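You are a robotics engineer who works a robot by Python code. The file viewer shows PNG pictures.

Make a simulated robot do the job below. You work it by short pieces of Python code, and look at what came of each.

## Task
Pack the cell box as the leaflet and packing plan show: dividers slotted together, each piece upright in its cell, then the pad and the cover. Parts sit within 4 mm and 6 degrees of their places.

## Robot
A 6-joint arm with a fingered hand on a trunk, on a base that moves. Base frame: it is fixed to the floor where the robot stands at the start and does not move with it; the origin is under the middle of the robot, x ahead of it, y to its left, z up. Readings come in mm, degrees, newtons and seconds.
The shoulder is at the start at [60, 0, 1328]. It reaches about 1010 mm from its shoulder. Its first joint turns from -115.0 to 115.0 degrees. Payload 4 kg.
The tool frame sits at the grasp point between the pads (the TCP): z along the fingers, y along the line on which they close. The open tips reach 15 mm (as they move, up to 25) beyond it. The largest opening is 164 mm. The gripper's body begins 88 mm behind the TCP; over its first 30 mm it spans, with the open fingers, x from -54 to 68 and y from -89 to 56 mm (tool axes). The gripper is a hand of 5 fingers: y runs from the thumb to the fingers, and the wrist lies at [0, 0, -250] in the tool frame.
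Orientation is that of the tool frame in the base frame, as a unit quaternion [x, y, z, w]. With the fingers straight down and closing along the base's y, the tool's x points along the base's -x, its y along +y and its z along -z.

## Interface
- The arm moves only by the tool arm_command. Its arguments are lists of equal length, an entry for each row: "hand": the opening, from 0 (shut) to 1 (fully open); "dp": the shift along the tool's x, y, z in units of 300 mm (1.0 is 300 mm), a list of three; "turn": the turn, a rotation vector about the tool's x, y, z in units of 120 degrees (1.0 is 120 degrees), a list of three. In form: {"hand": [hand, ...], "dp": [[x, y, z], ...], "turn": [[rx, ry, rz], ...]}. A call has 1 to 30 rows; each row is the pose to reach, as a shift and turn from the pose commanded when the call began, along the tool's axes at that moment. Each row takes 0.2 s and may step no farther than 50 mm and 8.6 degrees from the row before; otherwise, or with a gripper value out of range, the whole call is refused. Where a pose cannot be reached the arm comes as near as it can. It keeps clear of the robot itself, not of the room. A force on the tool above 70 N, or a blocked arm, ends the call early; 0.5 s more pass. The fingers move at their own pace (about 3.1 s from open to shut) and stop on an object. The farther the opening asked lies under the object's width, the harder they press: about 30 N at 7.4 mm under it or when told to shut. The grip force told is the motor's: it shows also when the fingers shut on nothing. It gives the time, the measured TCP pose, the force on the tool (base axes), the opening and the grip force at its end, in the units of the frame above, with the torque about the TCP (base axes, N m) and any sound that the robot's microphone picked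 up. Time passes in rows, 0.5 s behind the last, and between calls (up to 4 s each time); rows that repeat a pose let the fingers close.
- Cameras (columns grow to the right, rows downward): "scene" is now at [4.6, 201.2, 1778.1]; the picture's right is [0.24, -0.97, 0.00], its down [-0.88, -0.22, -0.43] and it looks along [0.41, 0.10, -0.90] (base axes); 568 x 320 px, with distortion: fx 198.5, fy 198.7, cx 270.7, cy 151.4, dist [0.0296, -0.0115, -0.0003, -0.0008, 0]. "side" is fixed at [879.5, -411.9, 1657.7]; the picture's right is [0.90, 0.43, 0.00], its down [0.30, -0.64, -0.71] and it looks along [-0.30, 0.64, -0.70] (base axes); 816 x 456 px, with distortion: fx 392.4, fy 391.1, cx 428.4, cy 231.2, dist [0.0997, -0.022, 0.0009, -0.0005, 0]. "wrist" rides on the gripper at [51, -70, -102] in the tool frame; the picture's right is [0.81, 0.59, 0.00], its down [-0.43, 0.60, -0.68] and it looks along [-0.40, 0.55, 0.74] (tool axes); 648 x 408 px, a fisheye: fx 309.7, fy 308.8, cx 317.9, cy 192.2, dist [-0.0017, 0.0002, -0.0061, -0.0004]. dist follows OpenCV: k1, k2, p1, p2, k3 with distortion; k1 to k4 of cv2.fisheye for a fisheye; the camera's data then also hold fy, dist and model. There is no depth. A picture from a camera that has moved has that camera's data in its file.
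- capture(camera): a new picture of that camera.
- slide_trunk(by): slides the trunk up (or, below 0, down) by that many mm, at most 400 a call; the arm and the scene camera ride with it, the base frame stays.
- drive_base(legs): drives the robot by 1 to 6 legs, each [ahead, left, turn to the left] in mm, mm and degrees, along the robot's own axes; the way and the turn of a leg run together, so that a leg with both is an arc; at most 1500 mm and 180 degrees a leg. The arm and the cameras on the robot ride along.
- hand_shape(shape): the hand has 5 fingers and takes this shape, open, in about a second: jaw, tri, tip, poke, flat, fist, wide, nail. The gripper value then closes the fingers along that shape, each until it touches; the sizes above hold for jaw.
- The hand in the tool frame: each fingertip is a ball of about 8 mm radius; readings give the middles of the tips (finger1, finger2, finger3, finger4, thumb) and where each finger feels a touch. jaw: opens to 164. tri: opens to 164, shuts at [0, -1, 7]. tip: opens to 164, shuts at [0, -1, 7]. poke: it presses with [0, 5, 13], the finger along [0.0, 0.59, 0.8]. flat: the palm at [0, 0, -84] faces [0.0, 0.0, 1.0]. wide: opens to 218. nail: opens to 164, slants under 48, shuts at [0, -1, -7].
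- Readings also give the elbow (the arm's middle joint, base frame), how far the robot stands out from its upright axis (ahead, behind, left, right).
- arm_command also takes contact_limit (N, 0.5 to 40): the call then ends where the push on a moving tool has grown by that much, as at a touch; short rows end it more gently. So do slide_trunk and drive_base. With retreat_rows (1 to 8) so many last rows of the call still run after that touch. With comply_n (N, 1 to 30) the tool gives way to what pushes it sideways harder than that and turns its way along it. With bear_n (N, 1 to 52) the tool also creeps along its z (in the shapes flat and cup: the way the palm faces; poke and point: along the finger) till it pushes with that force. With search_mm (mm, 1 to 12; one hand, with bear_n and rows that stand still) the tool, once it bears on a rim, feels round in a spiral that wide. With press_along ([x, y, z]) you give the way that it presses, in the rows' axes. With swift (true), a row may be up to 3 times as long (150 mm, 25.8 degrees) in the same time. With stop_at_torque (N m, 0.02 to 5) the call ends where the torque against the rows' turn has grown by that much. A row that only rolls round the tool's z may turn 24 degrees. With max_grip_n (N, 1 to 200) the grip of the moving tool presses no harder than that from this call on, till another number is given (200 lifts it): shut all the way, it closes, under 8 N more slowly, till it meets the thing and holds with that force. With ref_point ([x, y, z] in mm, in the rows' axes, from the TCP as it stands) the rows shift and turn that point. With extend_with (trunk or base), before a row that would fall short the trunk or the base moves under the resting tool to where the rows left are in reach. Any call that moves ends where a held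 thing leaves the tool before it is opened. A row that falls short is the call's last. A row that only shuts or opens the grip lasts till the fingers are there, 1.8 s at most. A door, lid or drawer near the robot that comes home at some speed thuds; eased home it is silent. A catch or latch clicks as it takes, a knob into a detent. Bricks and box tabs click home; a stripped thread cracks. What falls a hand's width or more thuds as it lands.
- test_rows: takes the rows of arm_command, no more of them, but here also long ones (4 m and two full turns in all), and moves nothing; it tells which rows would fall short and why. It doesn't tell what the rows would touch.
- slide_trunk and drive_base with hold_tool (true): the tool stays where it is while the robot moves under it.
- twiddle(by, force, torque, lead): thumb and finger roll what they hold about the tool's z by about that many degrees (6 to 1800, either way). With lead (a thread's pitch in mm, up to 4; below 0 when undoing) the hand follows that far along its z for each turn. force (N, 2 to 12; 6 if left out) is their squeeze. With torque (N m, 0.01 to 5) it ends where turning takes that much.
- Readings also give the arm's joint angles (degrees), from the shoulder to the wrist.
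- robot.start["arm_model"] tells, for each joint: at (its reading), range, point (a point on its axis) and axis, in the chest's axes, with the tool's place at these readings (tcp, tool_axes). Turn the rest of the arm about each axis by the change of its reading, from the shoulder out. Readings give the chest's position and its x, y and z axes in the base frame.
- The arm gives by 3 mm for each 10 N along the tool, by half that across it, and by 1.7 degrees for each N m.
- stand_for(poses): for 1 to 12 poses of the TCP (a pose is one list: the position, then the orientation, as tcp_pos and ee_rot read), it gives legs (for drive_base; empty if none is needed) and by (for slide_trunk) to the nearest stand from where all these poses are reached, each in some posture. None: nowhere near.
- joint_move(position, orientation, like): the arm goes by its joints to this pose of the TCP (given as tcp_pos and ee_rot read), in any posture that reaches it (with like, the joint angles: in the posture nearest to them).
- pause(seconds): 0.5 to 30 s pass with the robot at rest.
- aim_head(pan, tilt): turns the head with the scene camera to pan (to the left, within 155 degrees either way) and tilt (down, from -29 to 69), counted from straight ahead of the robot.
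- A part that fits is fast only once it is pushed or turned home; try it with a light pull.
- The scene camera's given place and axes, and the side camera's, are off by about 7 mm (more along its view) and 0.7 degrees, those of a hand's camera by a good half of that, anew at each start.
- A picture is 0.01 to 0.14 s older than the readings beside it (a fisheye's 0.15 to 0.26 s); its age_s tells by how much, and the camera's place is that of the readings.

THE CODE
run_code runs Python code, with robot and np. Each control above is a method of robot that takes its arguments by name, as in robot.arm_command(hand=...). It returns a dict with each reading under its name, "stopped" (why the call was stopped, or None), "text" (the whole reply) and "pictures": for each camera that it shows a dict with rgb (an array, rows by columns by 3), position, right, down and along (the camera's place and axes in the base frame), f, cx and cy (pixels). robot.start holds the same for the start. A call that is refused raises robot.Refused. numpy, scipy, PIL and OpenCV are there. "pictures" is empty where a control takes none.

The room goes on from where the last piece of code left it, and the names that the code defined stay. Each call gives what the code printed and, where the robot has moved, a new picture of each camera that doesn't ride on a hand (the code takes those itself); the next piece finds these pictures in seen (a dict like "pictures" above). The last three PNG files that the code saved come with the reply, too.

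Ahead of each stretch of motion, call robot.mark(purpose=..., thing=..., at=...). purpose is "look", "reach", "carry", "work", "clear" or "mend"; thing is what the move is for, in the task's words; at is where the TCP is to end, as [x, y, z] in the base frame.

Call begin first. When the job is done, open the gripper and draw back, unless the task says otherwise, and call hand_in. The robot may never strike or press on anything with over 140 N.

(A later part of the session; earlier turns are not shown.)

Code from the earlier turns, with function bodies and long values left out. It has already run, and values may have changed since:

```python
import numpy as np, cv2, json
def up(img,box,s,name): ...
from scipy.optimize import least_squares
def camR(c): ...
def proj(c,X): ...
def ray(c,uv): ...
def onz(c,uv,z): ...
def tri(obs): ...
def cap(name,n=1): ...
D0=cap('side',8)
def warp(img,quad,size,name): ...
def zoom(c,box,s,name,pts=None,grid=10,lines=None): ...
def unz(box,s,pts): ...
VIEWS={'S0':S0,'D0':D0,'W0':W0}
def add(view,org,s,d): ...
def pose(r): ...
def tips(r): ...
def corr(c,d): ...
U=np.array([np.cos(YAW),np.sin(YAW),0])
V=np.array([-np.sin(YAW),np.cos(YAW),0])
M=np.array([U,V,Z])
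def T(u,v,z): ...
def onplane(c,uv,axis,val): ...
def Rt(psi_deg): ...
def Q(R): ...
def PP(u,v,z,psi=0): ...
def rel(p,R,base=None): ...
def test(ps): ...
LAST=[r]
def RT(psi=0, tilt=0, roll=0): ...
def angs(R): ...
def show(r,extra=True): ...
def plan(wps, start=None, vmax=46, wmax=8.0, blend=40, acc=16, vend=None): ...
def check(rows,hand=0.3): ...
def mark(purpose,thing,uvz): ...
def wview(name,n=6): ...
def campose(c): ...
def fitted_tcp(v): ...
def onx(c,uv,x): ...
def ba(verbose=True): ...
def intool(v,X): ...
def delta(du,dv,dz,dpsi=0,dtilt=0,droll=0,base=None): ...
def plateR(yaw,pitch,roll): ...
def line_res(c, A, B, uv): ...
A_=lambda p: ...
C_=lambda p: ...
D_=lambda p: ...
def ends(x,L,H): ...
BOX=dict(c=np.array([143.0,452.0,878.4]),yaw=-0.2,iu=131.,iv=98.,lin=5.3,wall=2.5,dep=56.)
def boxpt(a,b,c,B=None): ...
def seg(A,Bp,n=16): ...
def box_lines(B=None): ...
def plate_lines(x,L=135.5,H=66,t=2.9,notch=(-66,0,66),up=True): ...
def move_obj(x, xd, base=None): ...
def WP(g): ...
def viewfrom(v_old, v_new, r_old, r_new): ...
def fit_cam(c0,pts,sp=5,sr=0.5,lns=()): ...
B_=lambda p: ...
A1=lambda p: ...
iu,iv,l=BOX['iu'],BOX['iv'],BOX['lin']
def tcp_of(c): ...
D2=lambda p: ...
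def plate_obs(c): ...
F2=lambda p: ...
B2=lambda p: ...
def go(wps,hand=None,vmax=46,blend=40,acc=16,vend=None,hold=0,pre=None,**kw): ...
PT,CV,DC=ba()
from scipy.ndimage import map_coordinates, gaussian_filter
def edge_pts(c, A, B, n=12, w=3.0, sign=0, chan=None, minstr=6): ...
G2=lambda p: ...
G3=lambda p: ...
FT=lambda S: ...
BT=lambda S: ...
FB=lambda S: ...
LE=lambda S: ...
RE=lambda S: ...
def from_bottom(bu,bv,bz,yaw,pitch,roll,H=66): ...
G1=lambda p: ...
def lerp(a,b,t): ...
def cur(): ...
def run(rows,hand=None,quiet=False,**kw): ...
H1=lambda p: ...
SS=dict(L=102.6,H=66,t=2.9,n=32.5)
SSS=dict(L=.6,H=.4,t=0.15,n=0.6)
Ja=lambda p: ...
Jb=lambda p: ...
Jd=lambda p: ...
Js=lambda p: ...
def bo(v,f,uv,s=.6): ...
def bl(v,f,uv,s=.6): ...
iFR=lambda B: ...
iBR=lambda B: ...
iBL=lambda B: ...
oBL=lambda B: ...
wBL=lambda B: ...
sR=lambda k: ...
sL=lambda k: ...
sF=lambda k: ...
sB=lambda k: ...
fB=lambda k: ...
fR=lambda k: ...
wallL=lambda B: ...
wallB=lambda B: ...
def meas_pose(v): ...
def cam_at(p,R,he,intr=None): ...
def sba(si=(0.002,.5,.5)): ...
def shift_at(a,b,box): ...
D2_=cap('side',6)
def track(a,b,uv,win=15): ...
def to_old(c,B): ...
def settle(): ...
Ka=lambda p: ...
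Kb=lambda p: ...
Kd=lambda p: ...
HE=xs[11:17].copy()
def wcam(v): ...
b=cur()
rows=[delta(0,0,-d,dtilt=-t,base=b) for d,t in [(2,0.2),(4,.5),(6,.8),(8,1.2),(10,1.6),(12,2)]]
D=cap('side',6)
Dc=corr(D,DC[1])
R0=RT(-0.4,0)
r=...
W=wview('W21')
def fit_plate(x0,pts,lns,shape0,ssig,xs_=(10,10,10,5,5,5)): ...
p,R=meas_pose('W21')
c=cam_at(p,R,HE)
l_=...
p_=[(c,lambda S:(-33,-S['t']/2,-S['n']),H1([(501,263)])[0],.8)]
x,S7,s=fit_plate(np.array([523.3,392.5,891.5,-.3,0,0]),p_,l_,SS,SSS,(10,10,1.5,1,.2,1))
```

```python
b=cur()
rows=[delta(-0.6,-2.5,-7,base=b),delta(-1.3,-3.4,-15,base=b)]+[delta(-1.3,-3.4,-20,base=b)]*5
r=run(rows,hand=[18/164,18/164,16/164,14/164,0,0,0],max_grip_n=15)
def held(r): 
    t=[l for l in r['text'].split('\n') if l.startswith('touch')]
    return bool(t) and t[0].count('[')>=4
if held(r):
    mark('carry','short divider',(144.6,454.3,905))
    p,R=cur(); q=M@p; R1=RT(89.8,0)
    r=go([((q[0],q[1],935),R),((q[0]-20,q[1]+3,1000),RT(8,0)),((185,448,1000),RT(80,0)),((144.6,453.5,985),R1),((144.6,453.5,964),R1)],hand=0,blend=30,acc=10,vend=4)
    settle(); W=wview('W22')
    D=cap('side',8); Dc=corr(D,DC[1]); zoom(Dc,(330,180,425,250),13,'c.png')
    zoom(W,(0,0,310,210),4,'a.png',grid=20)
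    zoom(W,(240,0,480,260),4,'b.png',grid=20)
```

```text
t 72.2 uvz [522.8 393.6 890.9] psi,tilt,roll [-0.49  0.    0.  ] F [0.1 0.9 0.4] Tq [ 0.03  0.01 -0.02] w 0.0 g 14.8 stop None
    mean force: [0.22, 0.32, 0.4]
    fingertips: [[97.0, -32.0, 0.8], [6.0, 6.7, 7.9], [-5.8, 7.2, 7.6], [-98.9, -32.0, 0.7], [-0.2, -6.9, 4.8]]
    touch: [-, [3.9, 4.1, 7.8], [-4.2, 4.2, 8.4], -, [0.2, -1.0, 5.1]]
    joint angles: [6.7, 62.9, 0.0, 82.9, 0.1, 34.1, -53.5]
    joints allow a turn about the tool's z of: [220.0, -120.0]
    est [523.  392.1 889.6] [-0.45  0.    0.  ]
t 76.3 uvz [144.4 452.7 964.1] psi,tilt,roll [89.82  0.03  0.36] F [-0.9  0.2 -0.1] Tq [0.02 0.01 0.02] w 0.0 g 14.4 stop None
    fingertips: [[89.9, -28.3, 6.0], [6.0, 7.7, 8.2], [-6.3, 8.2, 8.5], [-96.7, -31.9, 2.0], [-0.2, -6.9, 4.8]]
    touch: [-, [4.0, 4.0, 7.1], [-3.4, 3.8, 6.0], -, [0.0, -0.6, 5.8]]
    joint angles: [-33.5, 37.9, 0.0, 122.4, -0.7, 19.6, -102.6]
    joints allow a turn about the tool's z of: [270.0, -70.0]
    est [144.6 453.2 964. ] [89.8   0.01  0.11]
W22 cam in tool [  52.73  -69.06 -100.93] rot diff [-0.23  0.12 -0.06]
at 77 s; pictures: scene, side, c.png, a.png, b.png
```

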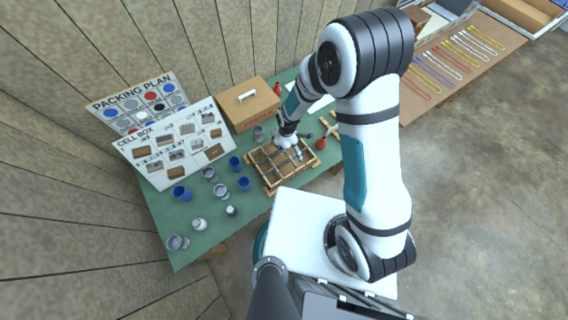

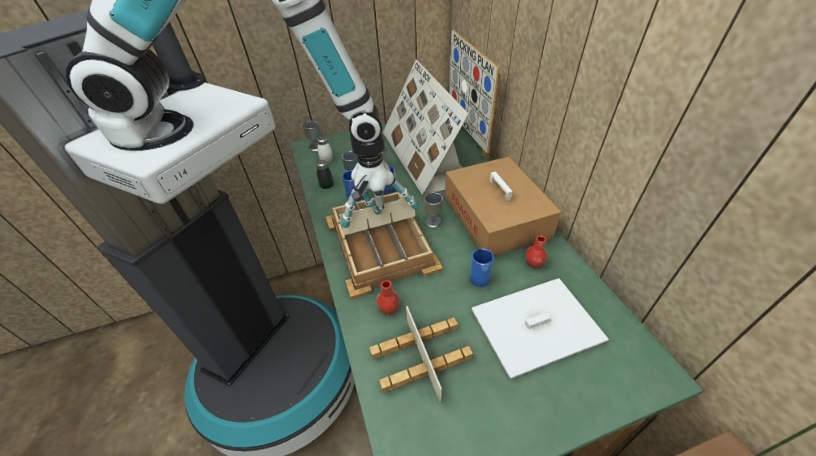

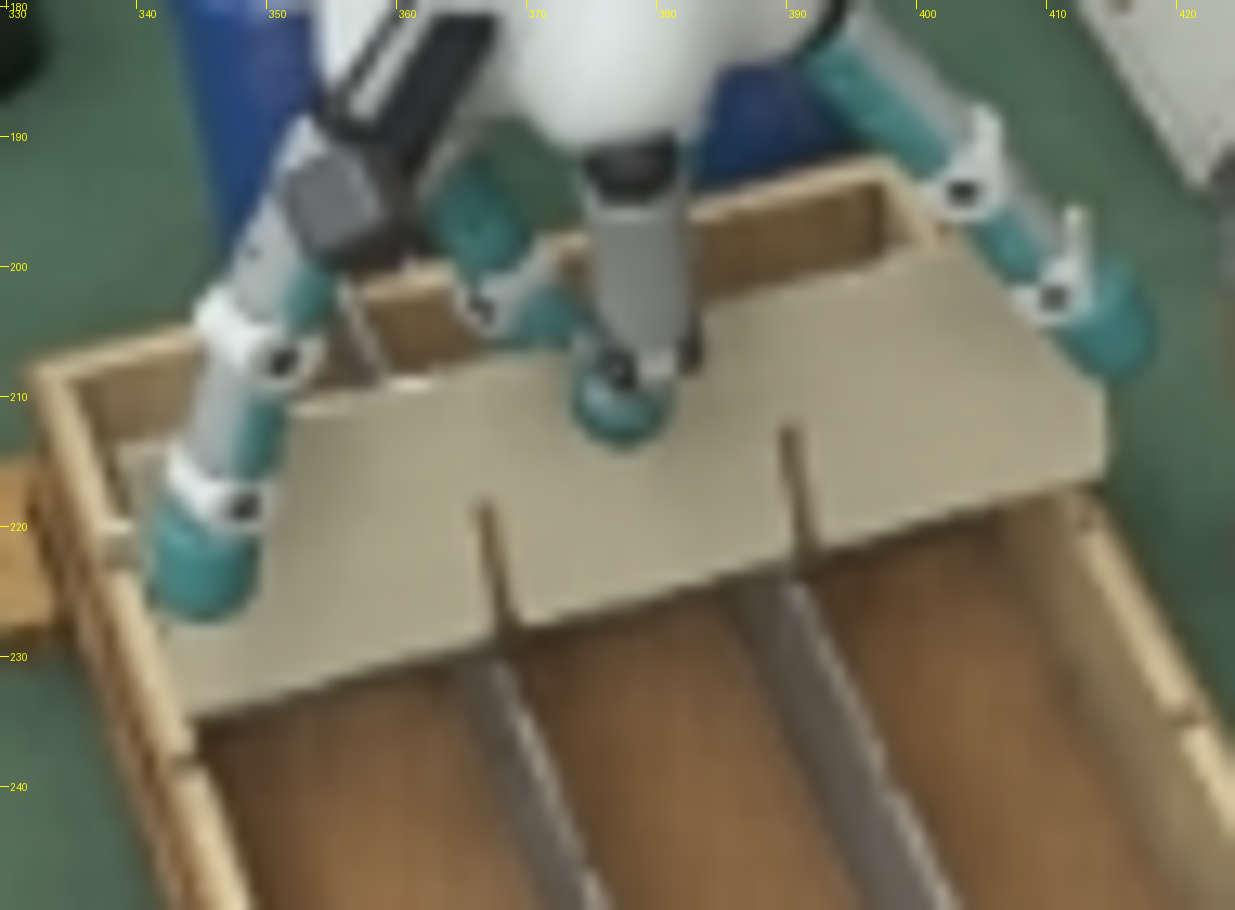

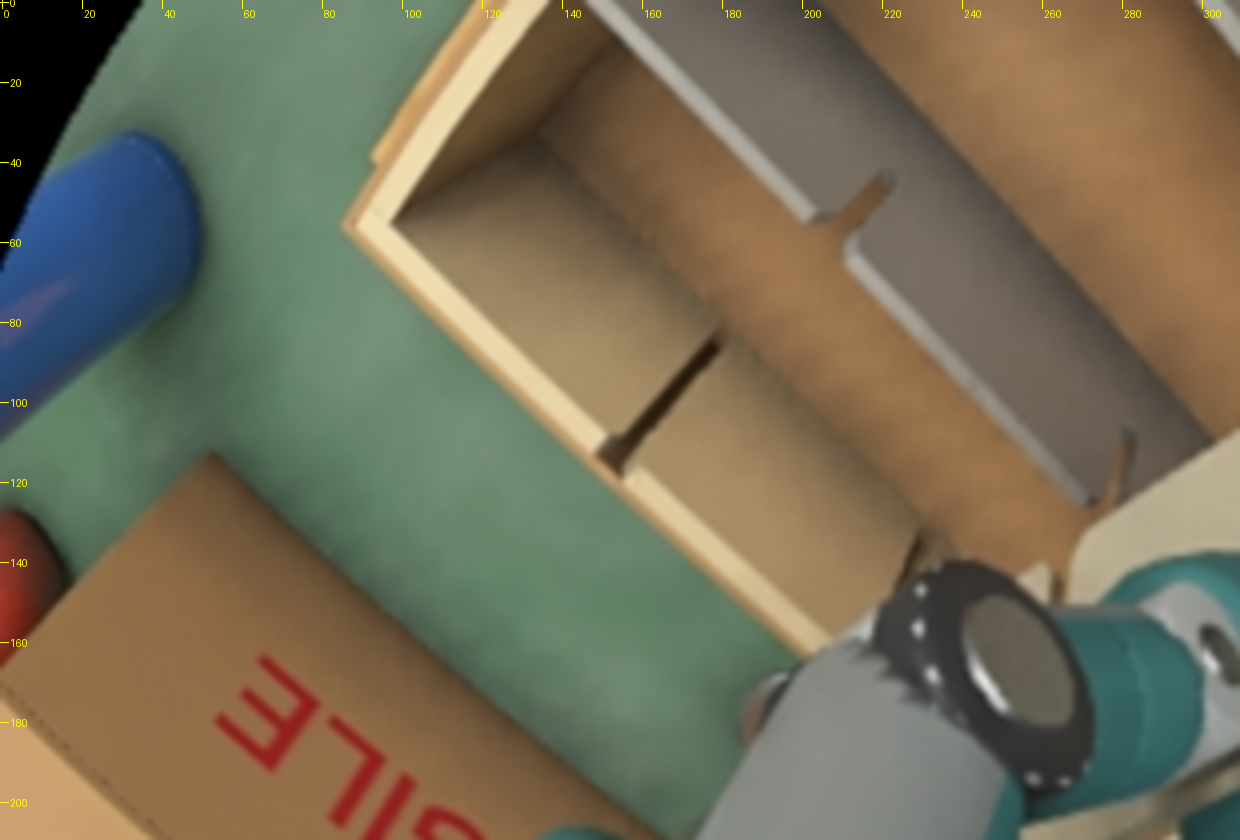

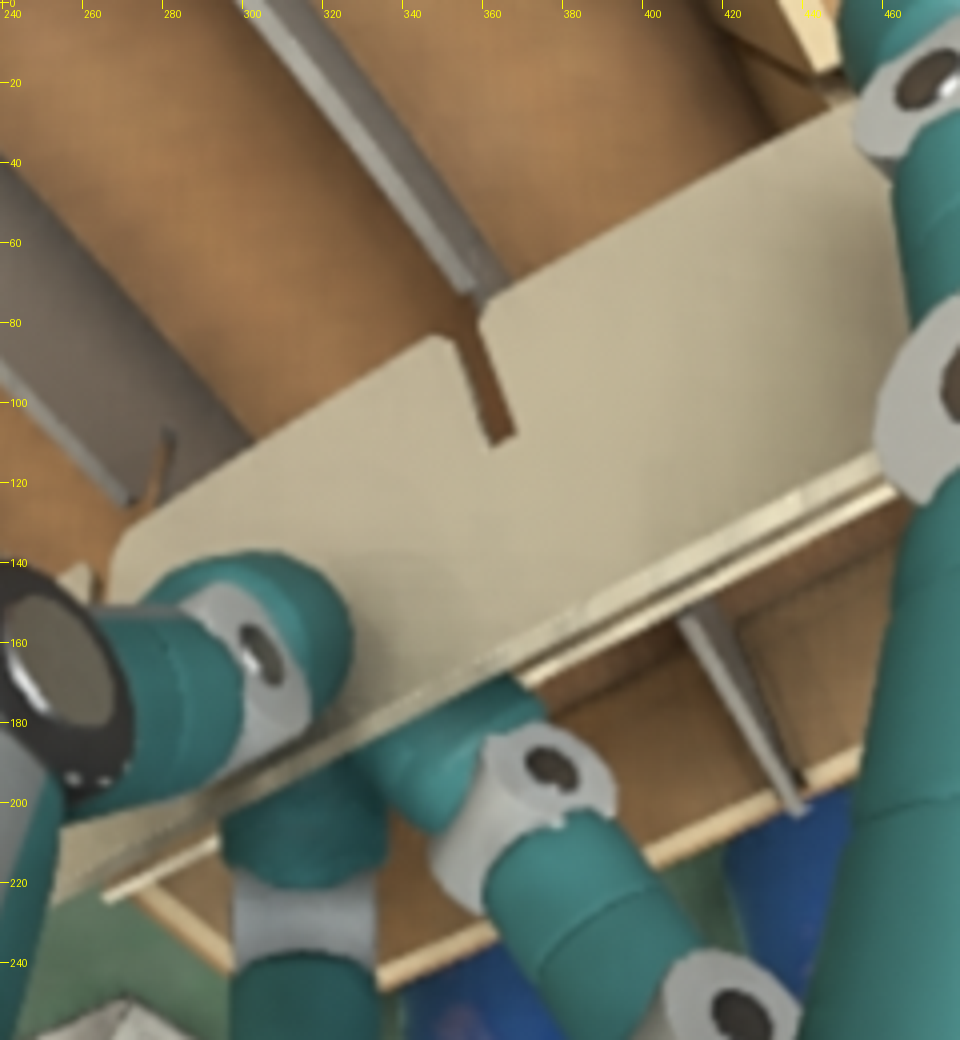

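```python
def box_shift(Dn,Dref=None,boxes=((348,262,372,276),(412,232,432,256))):
    Dref=Dref or D0; c=corr(D0,DC[1]); out=[]
    for bx in boxes:
        s=shift_at(Dref['rgb'],Dn['rgb'],bx); X=onz(c,[((bx[0]+bx[2])/2,(bx[1]+bx[3])/2)],880)[0]
        J=np.c_[proj(c,X+U)[0]-proj(c,X)[0],proj(c,X+V)[0]-proj(c,X)[0]]; out.append(np.linalg.solve(J,s).round(2))
    return out
print(box_shift(D))
Ld=lambda p:unz((330,180),13,p)
pts=[(boxpt(iu,iv,0),Ka([(392,223)])[0],.6),(boxpt(66,iv+l/2,0),Ka([(617,457)])[0],.6),(boxpt(66,iv,-55),Ka([(723,334)])[0],.8),(boxpt(66,33,10),Ka([(830,239)])[0],1),(boxpt(4.8,33,10),Ka([(1092,502)])[0],1),
     (boxpt(-iu-l/2,-33,0),Kb([(789,790)])[0],.6),(boxpt(4,-iv,0),Kb([(817,72)])[0],.7),(boxpt(-66,102.6,10),Kb([(105,899)])[0],1.2),(boxpt(4.8,-33,10),Kb([(466,290)])[0],1)]
W22=fit_cam(wcam('W22'),pts,sp=2,sr=0.15)
lw=[(W22,FT,Kb([(872,450),(700,541),(500,652),(60,881)]),.7),(W22,BT,Kb([(875,473),(700,569),(520,669),(365,748),(225,818)]),.6),(W22,FB,Kb([(850,99),(700,179),(495,297),(430,335),(260,439),(135,526)]),.5),
    (Dc,FB,Ld([(210,720),(440,655),(560,622),(760,568),(850,543),(1070,482)]),.4),(Dc,lambda S:((-100,0,0),(100,0,0)),Ld([(300,411),(420,381),(720,307),(860,270)]),.6),(Dc,RE,Ld([(1105,400),(1107,450)]),.5)]
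pw=[(W22,lambda S:(-33,-S['t']/2,-S['n']),Kb([(505,441)])[0],.6),(W22,lambda S:(-33,-S['t']/2,-S['H']),Kb([(462,316)])[0],.6),(W22,lambda S:(33,-S['t']/2,-S['H']),Kb([(106,548)])[0],.8),(Dc,lambda S:(-33,-S['t']/2,-S['n']),Ld([(483,498)])[0],.5),(Dc,lambda S:(33,-S['t']/2,-S['n']),Ld([(789,424)])[0],.5)]
x11,S11,s=fit_plate(np.array([144,454,965,90,0,-8]),pw,lw,SS,SSS); print(ends(x11,S11['L'],S11['H'])); print(s.fun.round(1))
print([(M@boxpt(0,s*(iv+l),0)).round(1) for s in(-1,1)])
```

```text
[array([1.69, 0.18]), array([0.93, 1.  ])]
cam shift uvz [-1.5  0.2 -0.2] rot [ 0.02 -0.01 -0.06] cost 7.0 max 2.1
pose [137.53 456.34 960.59  89.15  -0.9   -8.18] sd [0.83 0.45 1.08 0.31 0.51 0.5 ] cost 16.4 max 2.7
[[145.4 354.8 893.6]
 [148.5 559.7 896.8]
 [136.  353.9 959. ]
 [139.  558.8 962.2]]
[ 0.6  0.3 -1.8  0.8  1.6 -2.7  0.1  1.1 -0.2 -0.1  0.7  0.8 -0.5  1.9
  0.6 -0.6 -2.3 -1.2  0.3  0.  -0.1 -0.5 -0.1  0.9 -1.1  1.1  0.8  0.8
  0.9  0.9  0.8 -0.2 -0.   0.5  0.4 -0.   0.5 -0.2  0.2  1.   0.3 -0.6
  0.2 -0.4 -0.2 -0.2 -0. ]
[array([143.9, 351.4, 879.5]), array([144.7, 557. , 879.5])]
at 77 s; pictures: none, as the robot has not moved
```

```python
BOX0=dict(BOX); BOX0['c']=np.array([144.3,452.1,879.5]); BOX0['yaw']=-0.2
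def track_box(Dn,verbose=True):
    c=corr(D0,DC[1]); g0=gaussian_filter(D0['rgb'].astype(float).mean(2),0.5); g1=gaussian_filter(Dn['rgb'].astype(float).mean(2),0.5)
    L=[]
    for e in np.arange(-2,11,1.5):
        for a in np.arange(-131,131.1,2): L+=[(a,-iv-e,0),(a,iv+e,0)]
        for b in np.arange(-97,97.1,2): L+=[(iu+e,b,0),(-iu-e,b,0)]
    L=np.array(L,float)
    def uvs(d): return proj(c,T(*(BOX0['c']+[d[0],d[1],0]))+L@plateR(BOX0['yaw']+d[2],0,0).T)
    u0=uvs([0,0,0]); i0=map_coordinates(g0,[u0[:,1],u0[:,0]],order=3)
    from scipy.ndimage import spline_filter
    sp=spline_filter(g1)
    def res(d):
        u=uvs(d); return map_coordinates(sp,[u[:,1],u[:,0]],order=3,prefilter=False)*d[3]-i0
    s=least_squares(res,[0.5,0.5,0.01,1.],loss='cauchy',f_scale=4,diff_step=None,x_scale=[1,1,.3,.05])
    if verbose: print('box shift',s.x.round(2),'inliers',(np.abs(s.fun)<6).mean().round(2))
    return s.x
d=track_box(D); track_box(D2_)
BOX['c']=BOX0['c']+[d[0],d[1],0]; BOX['yaw']=BOX0['yaw']+d[2]
pts=[(boxpt(iu,iv,0),Ka([(392,223)])[0],.6),(boxpt(66,iv+l/2,0),Ka([(617,457)])[0],.6),(boxpt(66,iv,-55),Ka([(723,334)])[0],.8),(boxpt(66,33,10),Ka([(830,239)])[0],1),(boxpt(4.8,33,10),Ka([(1092,502)])[0],1),
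     (boxpt(-iu-l/2,-33,0),Kb([(789,790)])[0],.6),(boxpt(4,-iv,0),Kb([(817,72)])[0],.7),(boxpt(-66,102.6,10),Kb([(105,899)])[0],1.2),(boxpt(4.8,-33,10),Kb([(466,290)])[0],1)]
W22=fit_cam(wcam('W22'),pts,sp=2,sr=0.15)
lw=[(W22,)+o[1:] for o in lw[:3]]+lw[3:]; pw=[(W22,)+o[1:] for o in pw[:3]]+pw[3:]
x11,S11,s=fit_plate(np.array([144,454,965,90,0,-8]),pw,lw,SS,SSS); print(ends(x11,S11['L'],S11['H'])); print(s.fun.round(1))
print([(M@boxpt(0,s*(iv+l),0)).round(1) for s in(-1,1)])
```

```text
box shift [1.29 0.48 0.03 1.  ] inliers 0.4
box shift [-0.76 -1.09 -0.02  1.  ] inliers 0.39
cam shift uvz [-0.3 -1.3 -0.2] rot [-0.01 -0.02 -0.05] cost 6.9 max 2.1
pose [140.12 454.62 962.41  89.23  -0.78  -7.57] sd [0.8  0.43 1.04 0.29 0.48 0.49] cost 14.4 max 2.2
[[147.5 352.6 895.5]
 [150.2 558.2 898.3]
 [138.7 351.9 961. ]
 [141.5 557.4 963.8]]
[ 0.2  0.5 -1.8  0.8  0.8 -2.  -0.9  1.5 -1.   0.3  0.6  0.8 -0.6  1.8
  0.7 -0.5 -2.2 -1.2  0.3  0.  -0.1 -0.5 -0.   1.  -0.9  1.1  0.7  0.7
  0.8  0.8  0.7 -0.4 -0.2  0.2  0.2 -0.6 -0.1  0.3  0.3  0.9  0.2 -0.4
  0.1 -0.3 -0.2 -0.2  0.1]
[array([145.3, 349.8, 879.5]), array([145.9, 555.4, 879.5])]
at 77 s; pictures: none, as the robot has not moved
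```

```python
tc=M@boxpt(0,0,0)
g=move_obj(x11,from_bottom(tc[0],tc[1],888,90+BOX['yaw'],0,0))
print((M@g[0]).round(1),angs(g[1]).round(2))
r=go([WP(g)],hand=0,acc=8,vend=6)
settle(); W=wview('W23')
D=cap('side',8); Dc=corr(D,DC[1]); zoom(Dc,(330,180,425,250),13,'c.png')
zoom(W,(0,0,310,210),4,'a.png',grid=20)
zoom(W,(240,0,480,260),4,'b.png',grid=20)
```

```text
[150.2 451.3 955. ] [90.5   0.71 -7.47]
t 77.9 uvz [150.1 450.8 953. ] psi,tilt,roll [90.71  0.56 -7.52] F [0.5 0.1 0.1] Tq [-0.01  0.02 -0.02] w 0.0 g 15.2 stop None
    fingertips: [[89.9, -28.3, 6.0], [6.0, 7.7, 8.2], [-6.3, 8.2, 8.5], [-96.7, -31.9, 2.0], [0.3, -4.4, 5.3]]
    touch: [-, [3.9, 4.4, 7.9], [-4.0, 4.8, 7.6], -, [-0.4, 0.2, 6.5]]
    joint angles: [-28.5, 40.9, 0.0, 119.4, 17.3, 23.8, -125.3]
    joints allow a turn about the tool's z of: [290.0, -40.0]
    est [150.2 451.1 954.4] [90.56  0.66 -7.49]
W23 cam in tool [  51.35  -71.39 -100.34] rot diff [ 0.04 -0.08  0.12]
at 78 s; pictures: scene, side, c.png, a.png, b.png
```

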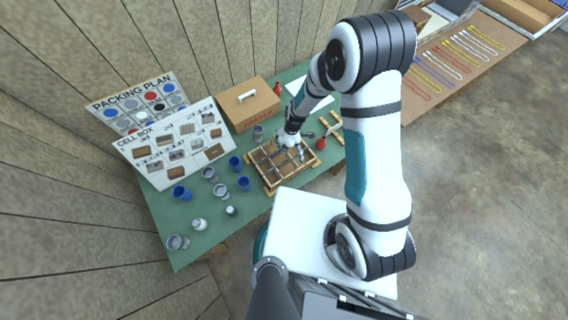

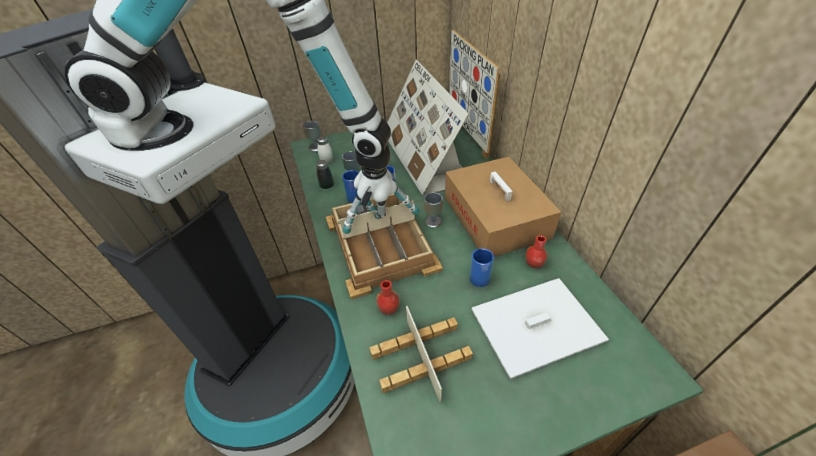

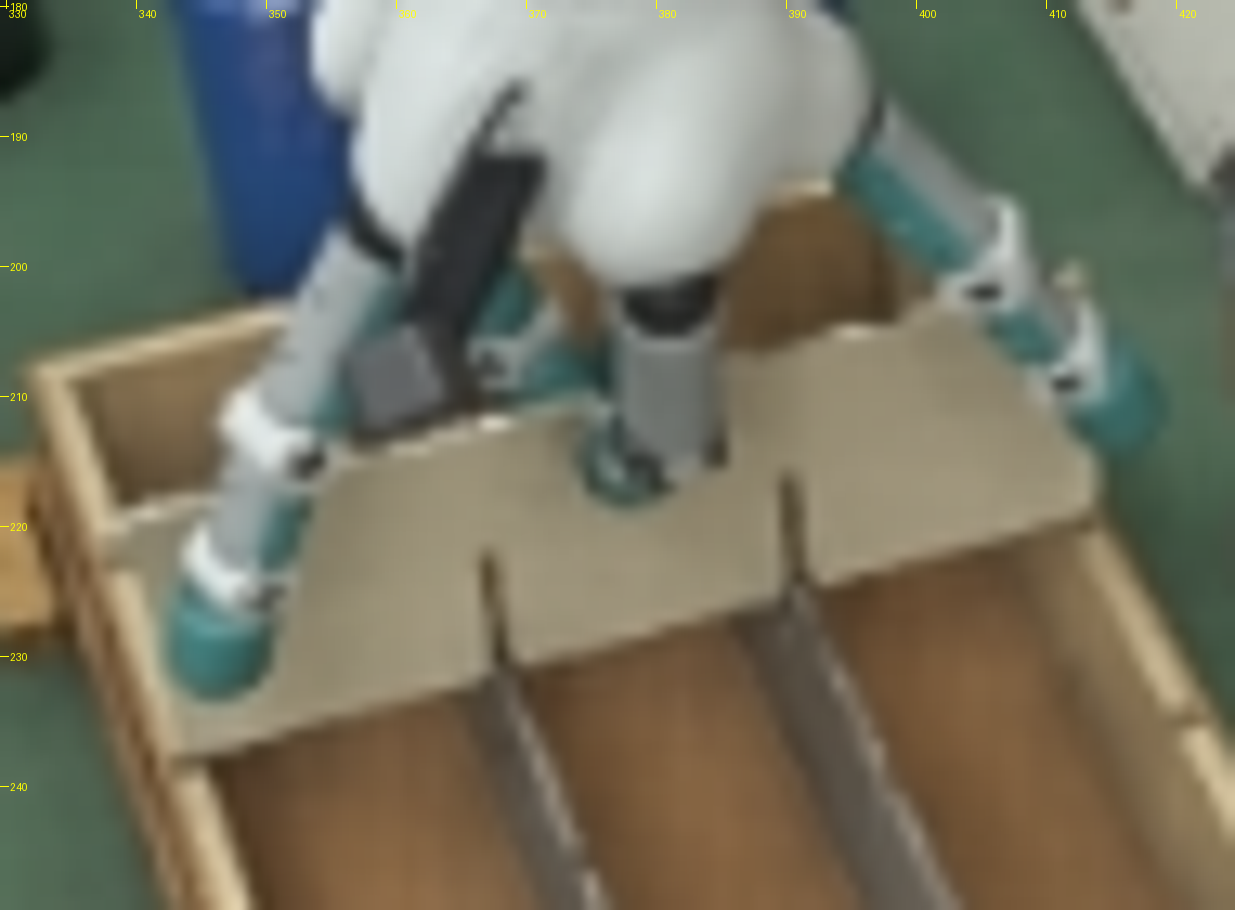

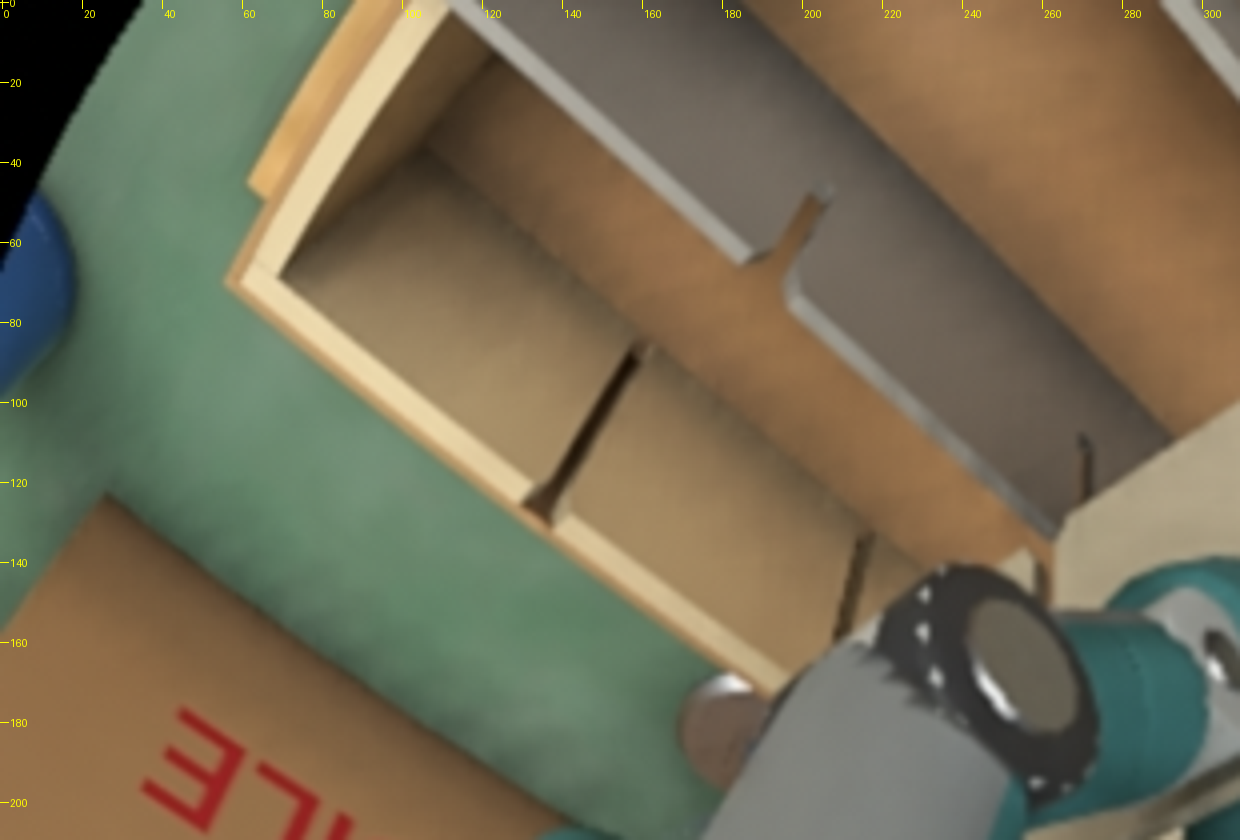

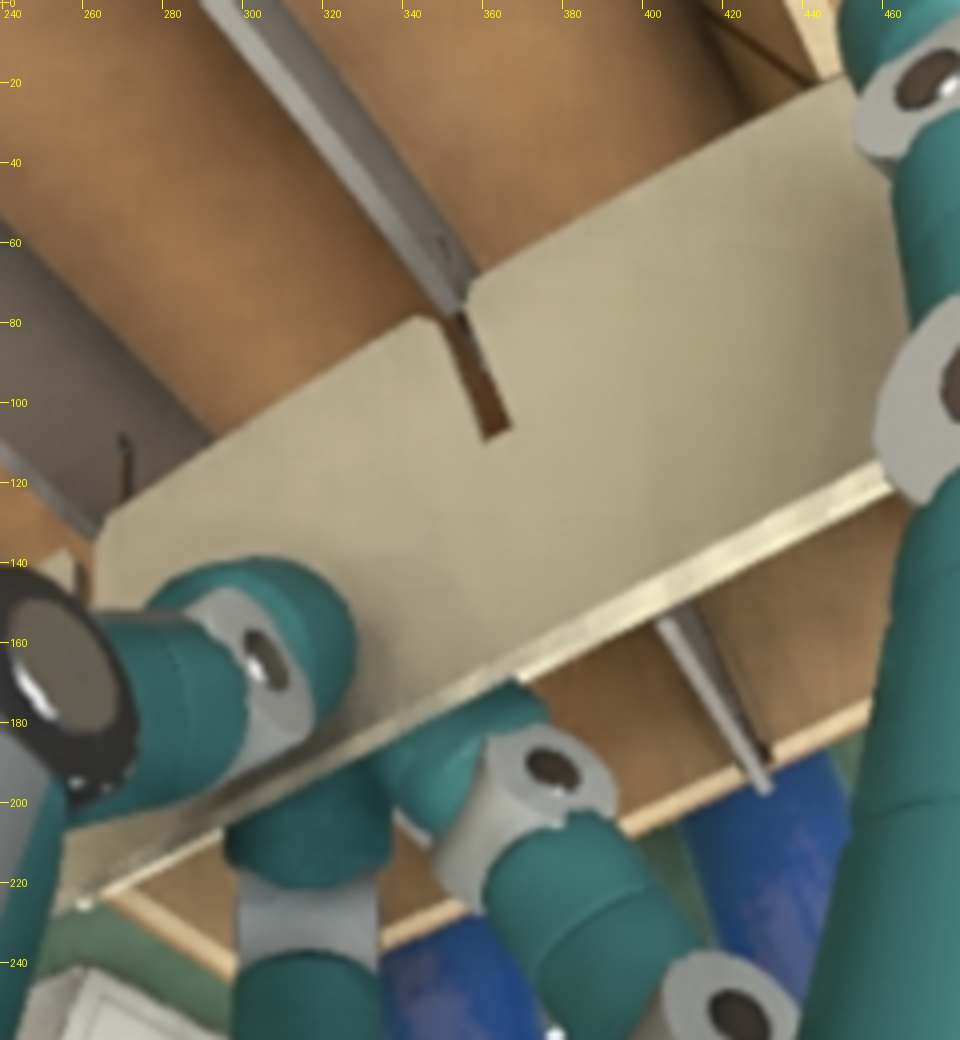

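```python
d=track_box(D); BOX['c']=BOX0['c']+[d[0],d[1],0]; BOX['yaw']=BOX0['yaw']+d[2]
pts=[(boxpt(iu,iv,0),Ka([(279,277)])[0],.6),(boxpt(66,iv+l/2,0),Ka([(546,507)])[0],.6),(boxpt(66,iv,-55),Ka([(643,341)])[0],.8),(boxpt(0,iv,-55),Ka([(866,533)])[0],.8),(boxpt(66,33,10),Ka([(769,282)])[0],1),
     (boxpt(-iu-l/2,-33,0),Kb([(755,764)])[0],.6),(boxpt(-66,102.6,10),Kb([(80,907)])[0],1.2)]
W23=fit_cam(wcam('W23'),pts,sp=2,sr=0.15,lns=[(boxpt(-100,-iv,0),boxpt(100,-iv,0),Kb([(786,8),(820,72)]),.6),(boxpt(-100,-33+1.45,10),boxpt(100,-33+1.45,10),Kb([(203,8),(420,283)]),1.)])
lw=[(W23,FT,Kb([(875,460),(700,551),(500,661),(60,892)]),.8),(W23,FB,Kb([(835,76),(700,149),(480,279),(412,317),(220,437),(115,511)]),.5),
    (Dc,FB,Ld([(220,756),(440,694),(560,660),(740,609),(850,578),(1070,518)]),.4),(Dc,lambda S:((-100,0,0),(100,0,0)),Ld([(400,447),(500,421),(750,355),(860,330)]),.6),(Dc,RE,Ld([(1099,470),(1099,495)]),.7)]
pw=[(W23,lambda S:(-33,-S['t']/2,-S['n']),Kb([(499,435)])[0],.6),(W23,lambda S:(-33,-S['t']/2,-S['H']),Kb([(444,300)])[0],.6),(W23,lambda S:(33,-S['t']/2,-S['H']),Kb([(87,532)])[0],.8),(Dc,lambda S:(-33,-S['t']/2,-S['n']),Ld([(489,550)])[0],.5),(Dc,lambda S:(33,-S['t']/2,-S['n']),Ld([(788,473)])[0],.5)]
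x12,S12,s=fit_plate(np.array([144,454,955,90,0,-3]),pw,lw,SS,SSS); print(ends(x12,S12['L'],S12['H'])); print(s.fun.round(1))
print([(M@boxpt(0,s*(iv+l),0)).round(1) for s in(-1,1)])
zoom(W23,(30,0,510,260),2.7,'a.png',grid=20,lines=[proj(W23,l) for l in plate_lines(x12,102.6,notch=(-33,33),up=False)+box_lines()])
```

```text
box shift [1.2  0.46 0.   1.  ] inliers 0.37
cam shift uvz [-0.4 -1.4 -1.3] rot [-0.02 -0.03 -0.1 ] cost 6.9 max 1.7
pose [147.91 452.9  953.88  90.26   0.08  -3.32] sd [1.16 0.43 1.15 0.33 0.48 0.61] cost 4.9 max 1.5
[[152.2 350.2 888.1]
 [151.3 555.5 887.8]
 [148.4 350.3 954. ]
 [147.4 555.5 953.7]]
[-0.5  0.2 -0.5 -0.7 -0.1 -0.5 -1.5  1.  -0.8  0.2 -0.1  0.4 -0.6  0.5
  0.7  0.2 -1.3  0.1  1.3 -0.   0.4  0.2  0.1 -0.1 -0.1  0.1 -0.1 -0.
 -0.   0.5 -0.2 -0.   0.1  0.1 -0.  -0.2  0.4 -0.1 -0.1  0.1  0.  -0.1]
[array([145.1, 349.8, 879.5]), array([145.9, 555.4, 879.5])]
at 78 s; pictures: a.png
```

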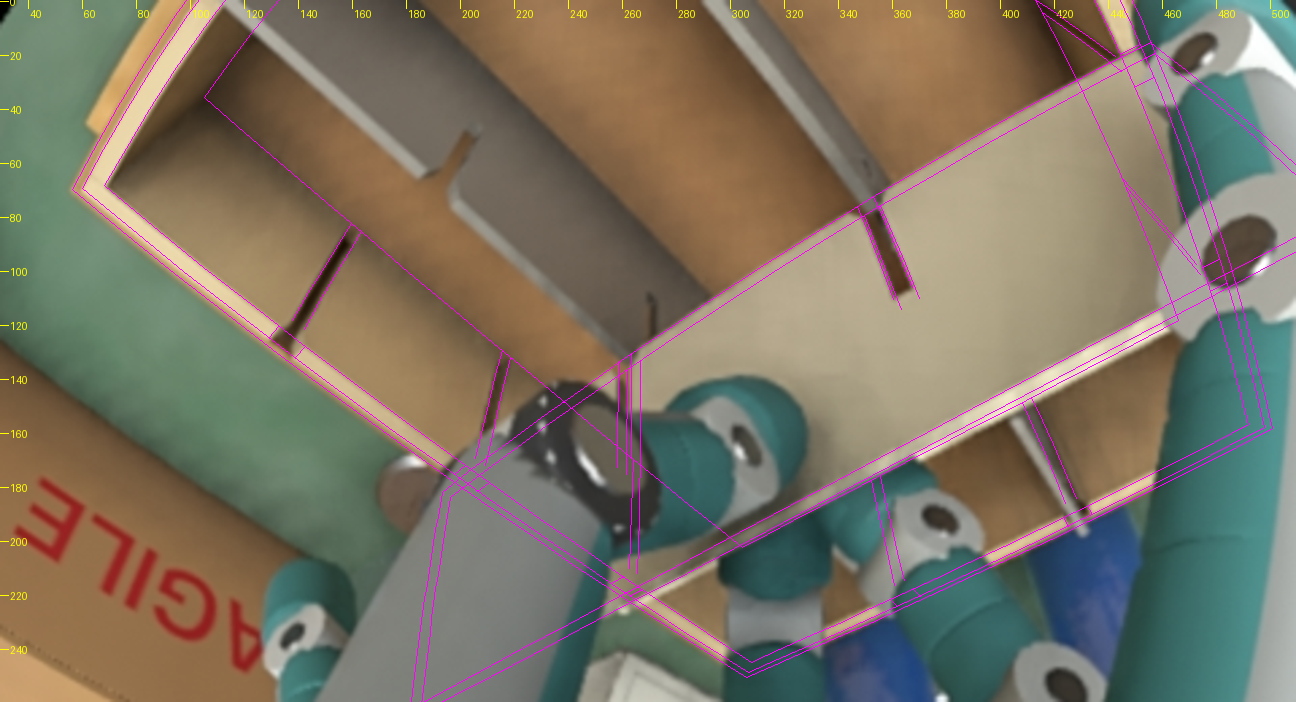

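```python
tc=M@boxpt(0,0,0); b=cur()
g=move_obj(x12,from_bottom(tc[0]+0.3,tc[1],887.5,90+BOX['yaw'],0,x12[5])); print((M@g[0]).round(1),angs(g[1]).round(2))
ft=np.array(LAST[0]['fingertips']); tw=(g[0]+ft@g[1].T)@M.T
room=min(tw[0,2],tw[3,2])-10-881; print('room',room,'needed',887.5-824.5)
prof=[(0,0),(0,2),(0,4),(0,6),(0,8),(0,10),(0,12),(.5,14),(1.2,17),(2,20),(2.6,24),(3,27),(3,29.5),(3,32),(3,34.5),(3,37),(3,40),(3,44),(3,48)]
prof=[p for p in prof if p[1]<room-1.5]+[(3,room)]
rows=[lerp(b,g,.5),g]+[delta(du,0,-dz,base=g) for du,dz in prof]
r=run(rows,hand=0,contact_limit=6)
D=cap('side',8); Dc=corr(D,DC[1]); zoom(Dc,(330,180,425,250),13,'b.png',lines=[proj(Dc,l) for l in plate_lines(np.array([tc[0],tc[1],887.5+66-room,89.8,0,0]),102.6,notch=(-33,33),up=False)[:4]])
W=wview('W24'); VIEWS.pop('W24'); zoom(W,(0,0,648,408),2,'c.png',grid=50)
```

```text
[144.2 450.8 953.9] [90.11  0.58 -7.48]
room 54.21998841526545 needed 63.0
t 83.2 uvz [147.2 451.4 900.4] psi,tilt,roll [90.25  0.58 -7.26] F [-1.6 -0.3  0.9] Tq [0.03 0.06 0.01] w 0.0 g 15.2 stop None
    fingertips: [[89.9, -28.3, 6.0], [6.0, 7.7, 8.2], [-5.5, 8.2, 8.4], [-96.7, -31.9, 2.0], [0.3, -4.4, 5.3]]
    touch: [-, [3.1, 4.9, 7.6], [-2.4, 5.1, 7.4], -, [0.4, -0.3, 6.6]]
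    joint angles: [-28.8, 48.9, 0.0, 116.6, 22.0, 18.5, -129.5]
    joints allow a turn about the tool's z of: [300.0, -40.0]
    est [147.2 451.  899.9] [90.15  0.58 -7.42]
W24 cam in tool [  52.19  -69.93 -100.83] rot diff [-0.03  0.1   0.01]
at 83 s; pictures: scene, side, b.png, c.png
```

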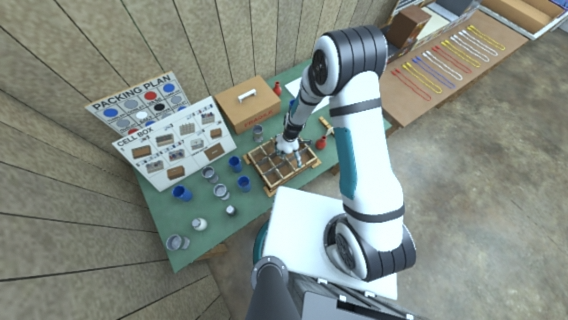

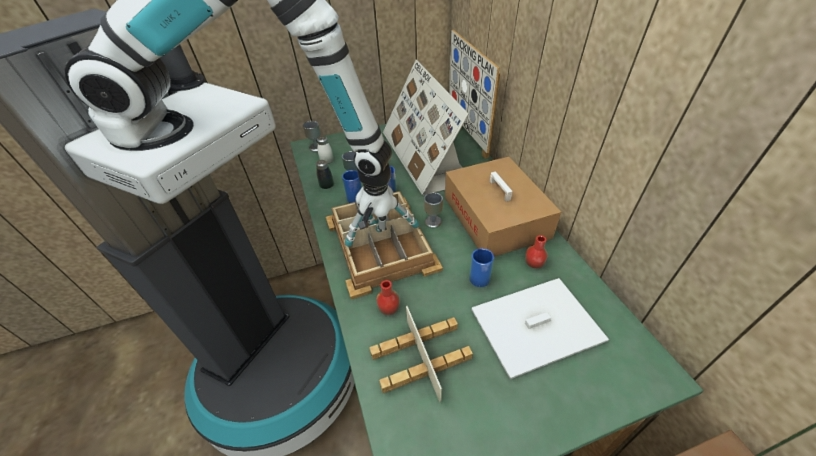

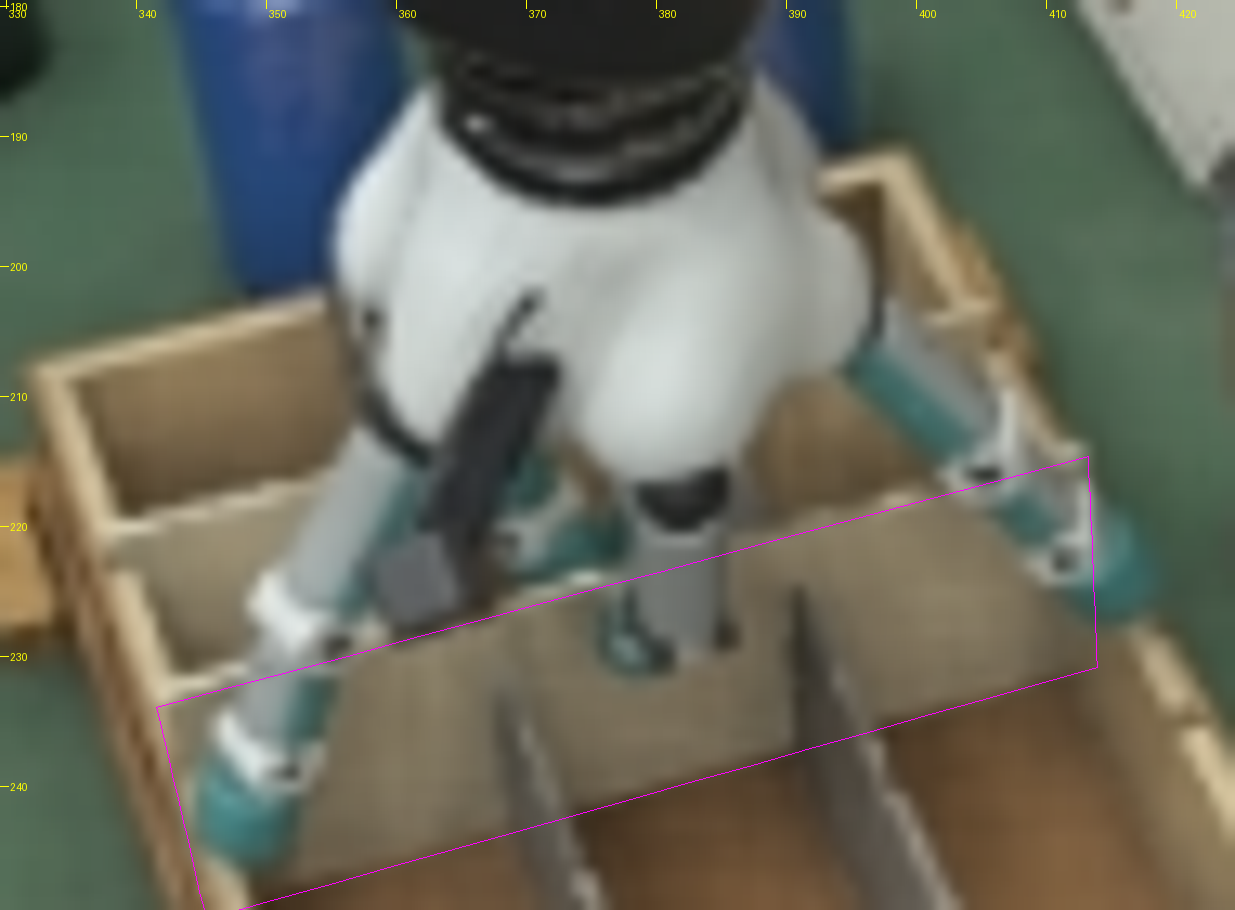

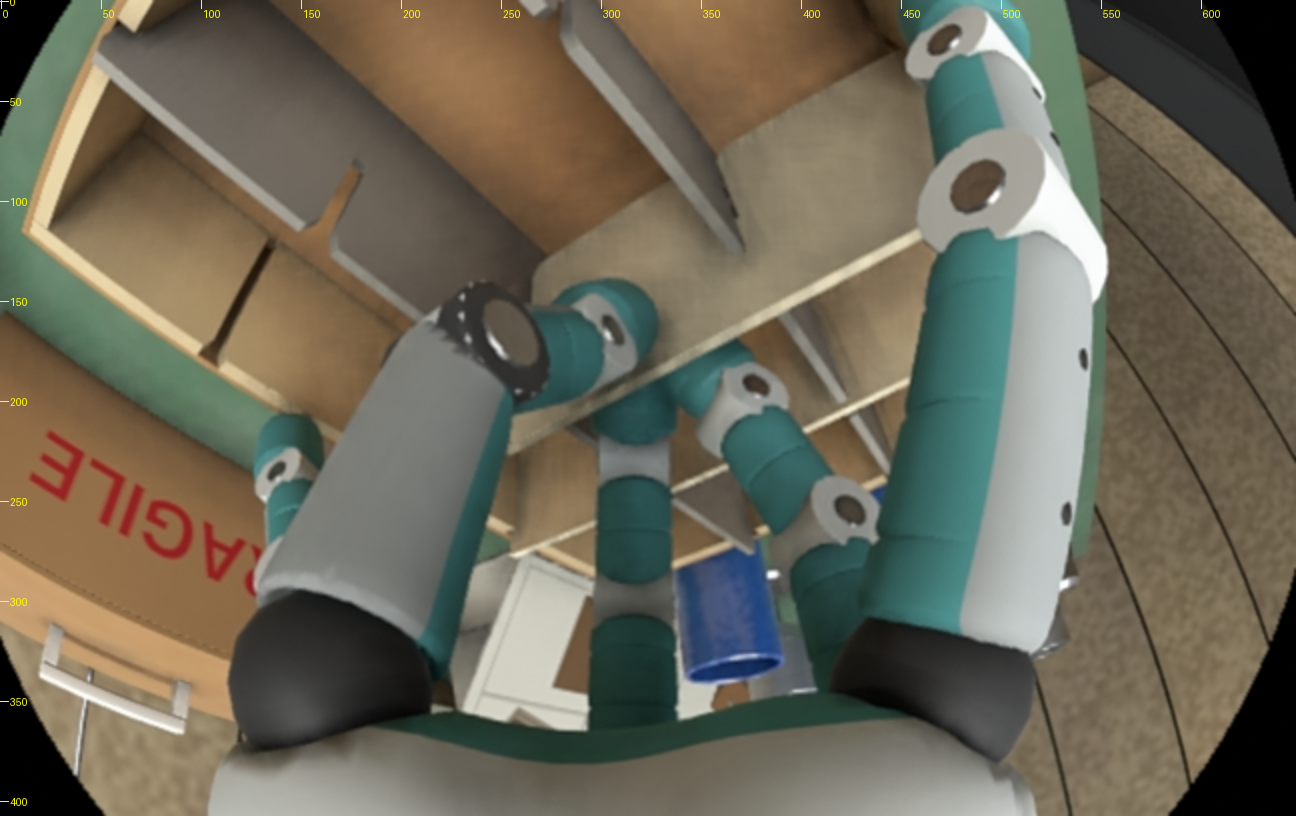

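```python
mark('clear','short divider',(147,451,950))
r=run([cur()],hand=[24/164])
mark('reach','short divider',(524,434,889))
R0=RT(-0.4,0)
r=go([((150,451,955),RT(83,0,-5)),((490,436,955),RT(3,0)),((523.5,433.5,940),R0),((523.5,433.5,909),R0)],hand=lambda p,i,n:(24 if i<3 else 18)/164,blend=30,vend=6)
settle(); W=wview('W25')
zoom(W,(220,10,520,300),3.5,'a.png',grid=20)
Sx=cap('scene',6); Sc=corr(Sx,DC[0]); zoom(Sc,(235,120,325,200),10,'b.png')
```

```text
t 84.9 uvz [147.5 451.6 900.6] psi,tilt,roll [90.24  0.52 -7.11] F [ 0.5 -0.5  0.2] Tq [ 0.01  0.01 -0.02] w 23.3 g 0.1 stop None
    mean force: [-0.14, 0.4, -0.06]
    fingertips: [[111.1, -36.0, -9.3], [12.6, 16.1, 7.3], [-12.3, 15.5, 7.4], [-112.0, -36.1, -8.8], [-0.2, -19.8, 6.7]]
    joint angles: [-28.8, 48.9, 0.0, 116.6, 21.9, 18.4, -129.4]
    joints allow a turn about the tool's z of: [300.0, -40.0]
    est [147.3 451.1 900.1] [90.18  0.56 -7.33]
t 88.5 uvz [524.4 432.6 906.9] psi,tilt,roll [-0.49  0.26 -0.02] F [-0.5  0.2  0.8] Tq [-0.02  0.01 -0.03] w 17.5 g 0.0 stop None
    fingertips: [[111.3, -36.5, -9.1], [10.0, 14.3, 6.5], [-10.2, 13.5, 7.0], [-112.4, -36.9, -10.7], [-1.0, -16.6, 7.0]]
    joint angles: [3.9, 63.8, 0.0, 77.4, 0.4, 38.9, -50.8]
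    joints allow a turn about the tool's z of: [220.0, -120.0]
    est [523.8 433.2 908.4] [-0.43  0.08 -0.01]
W25 cam in tool [ 50.07 -72.16 -99.57] rot diff [-0.09 -0.1  -0.17]
at 89 s; pictures: scene, side, a.png, b.png
```

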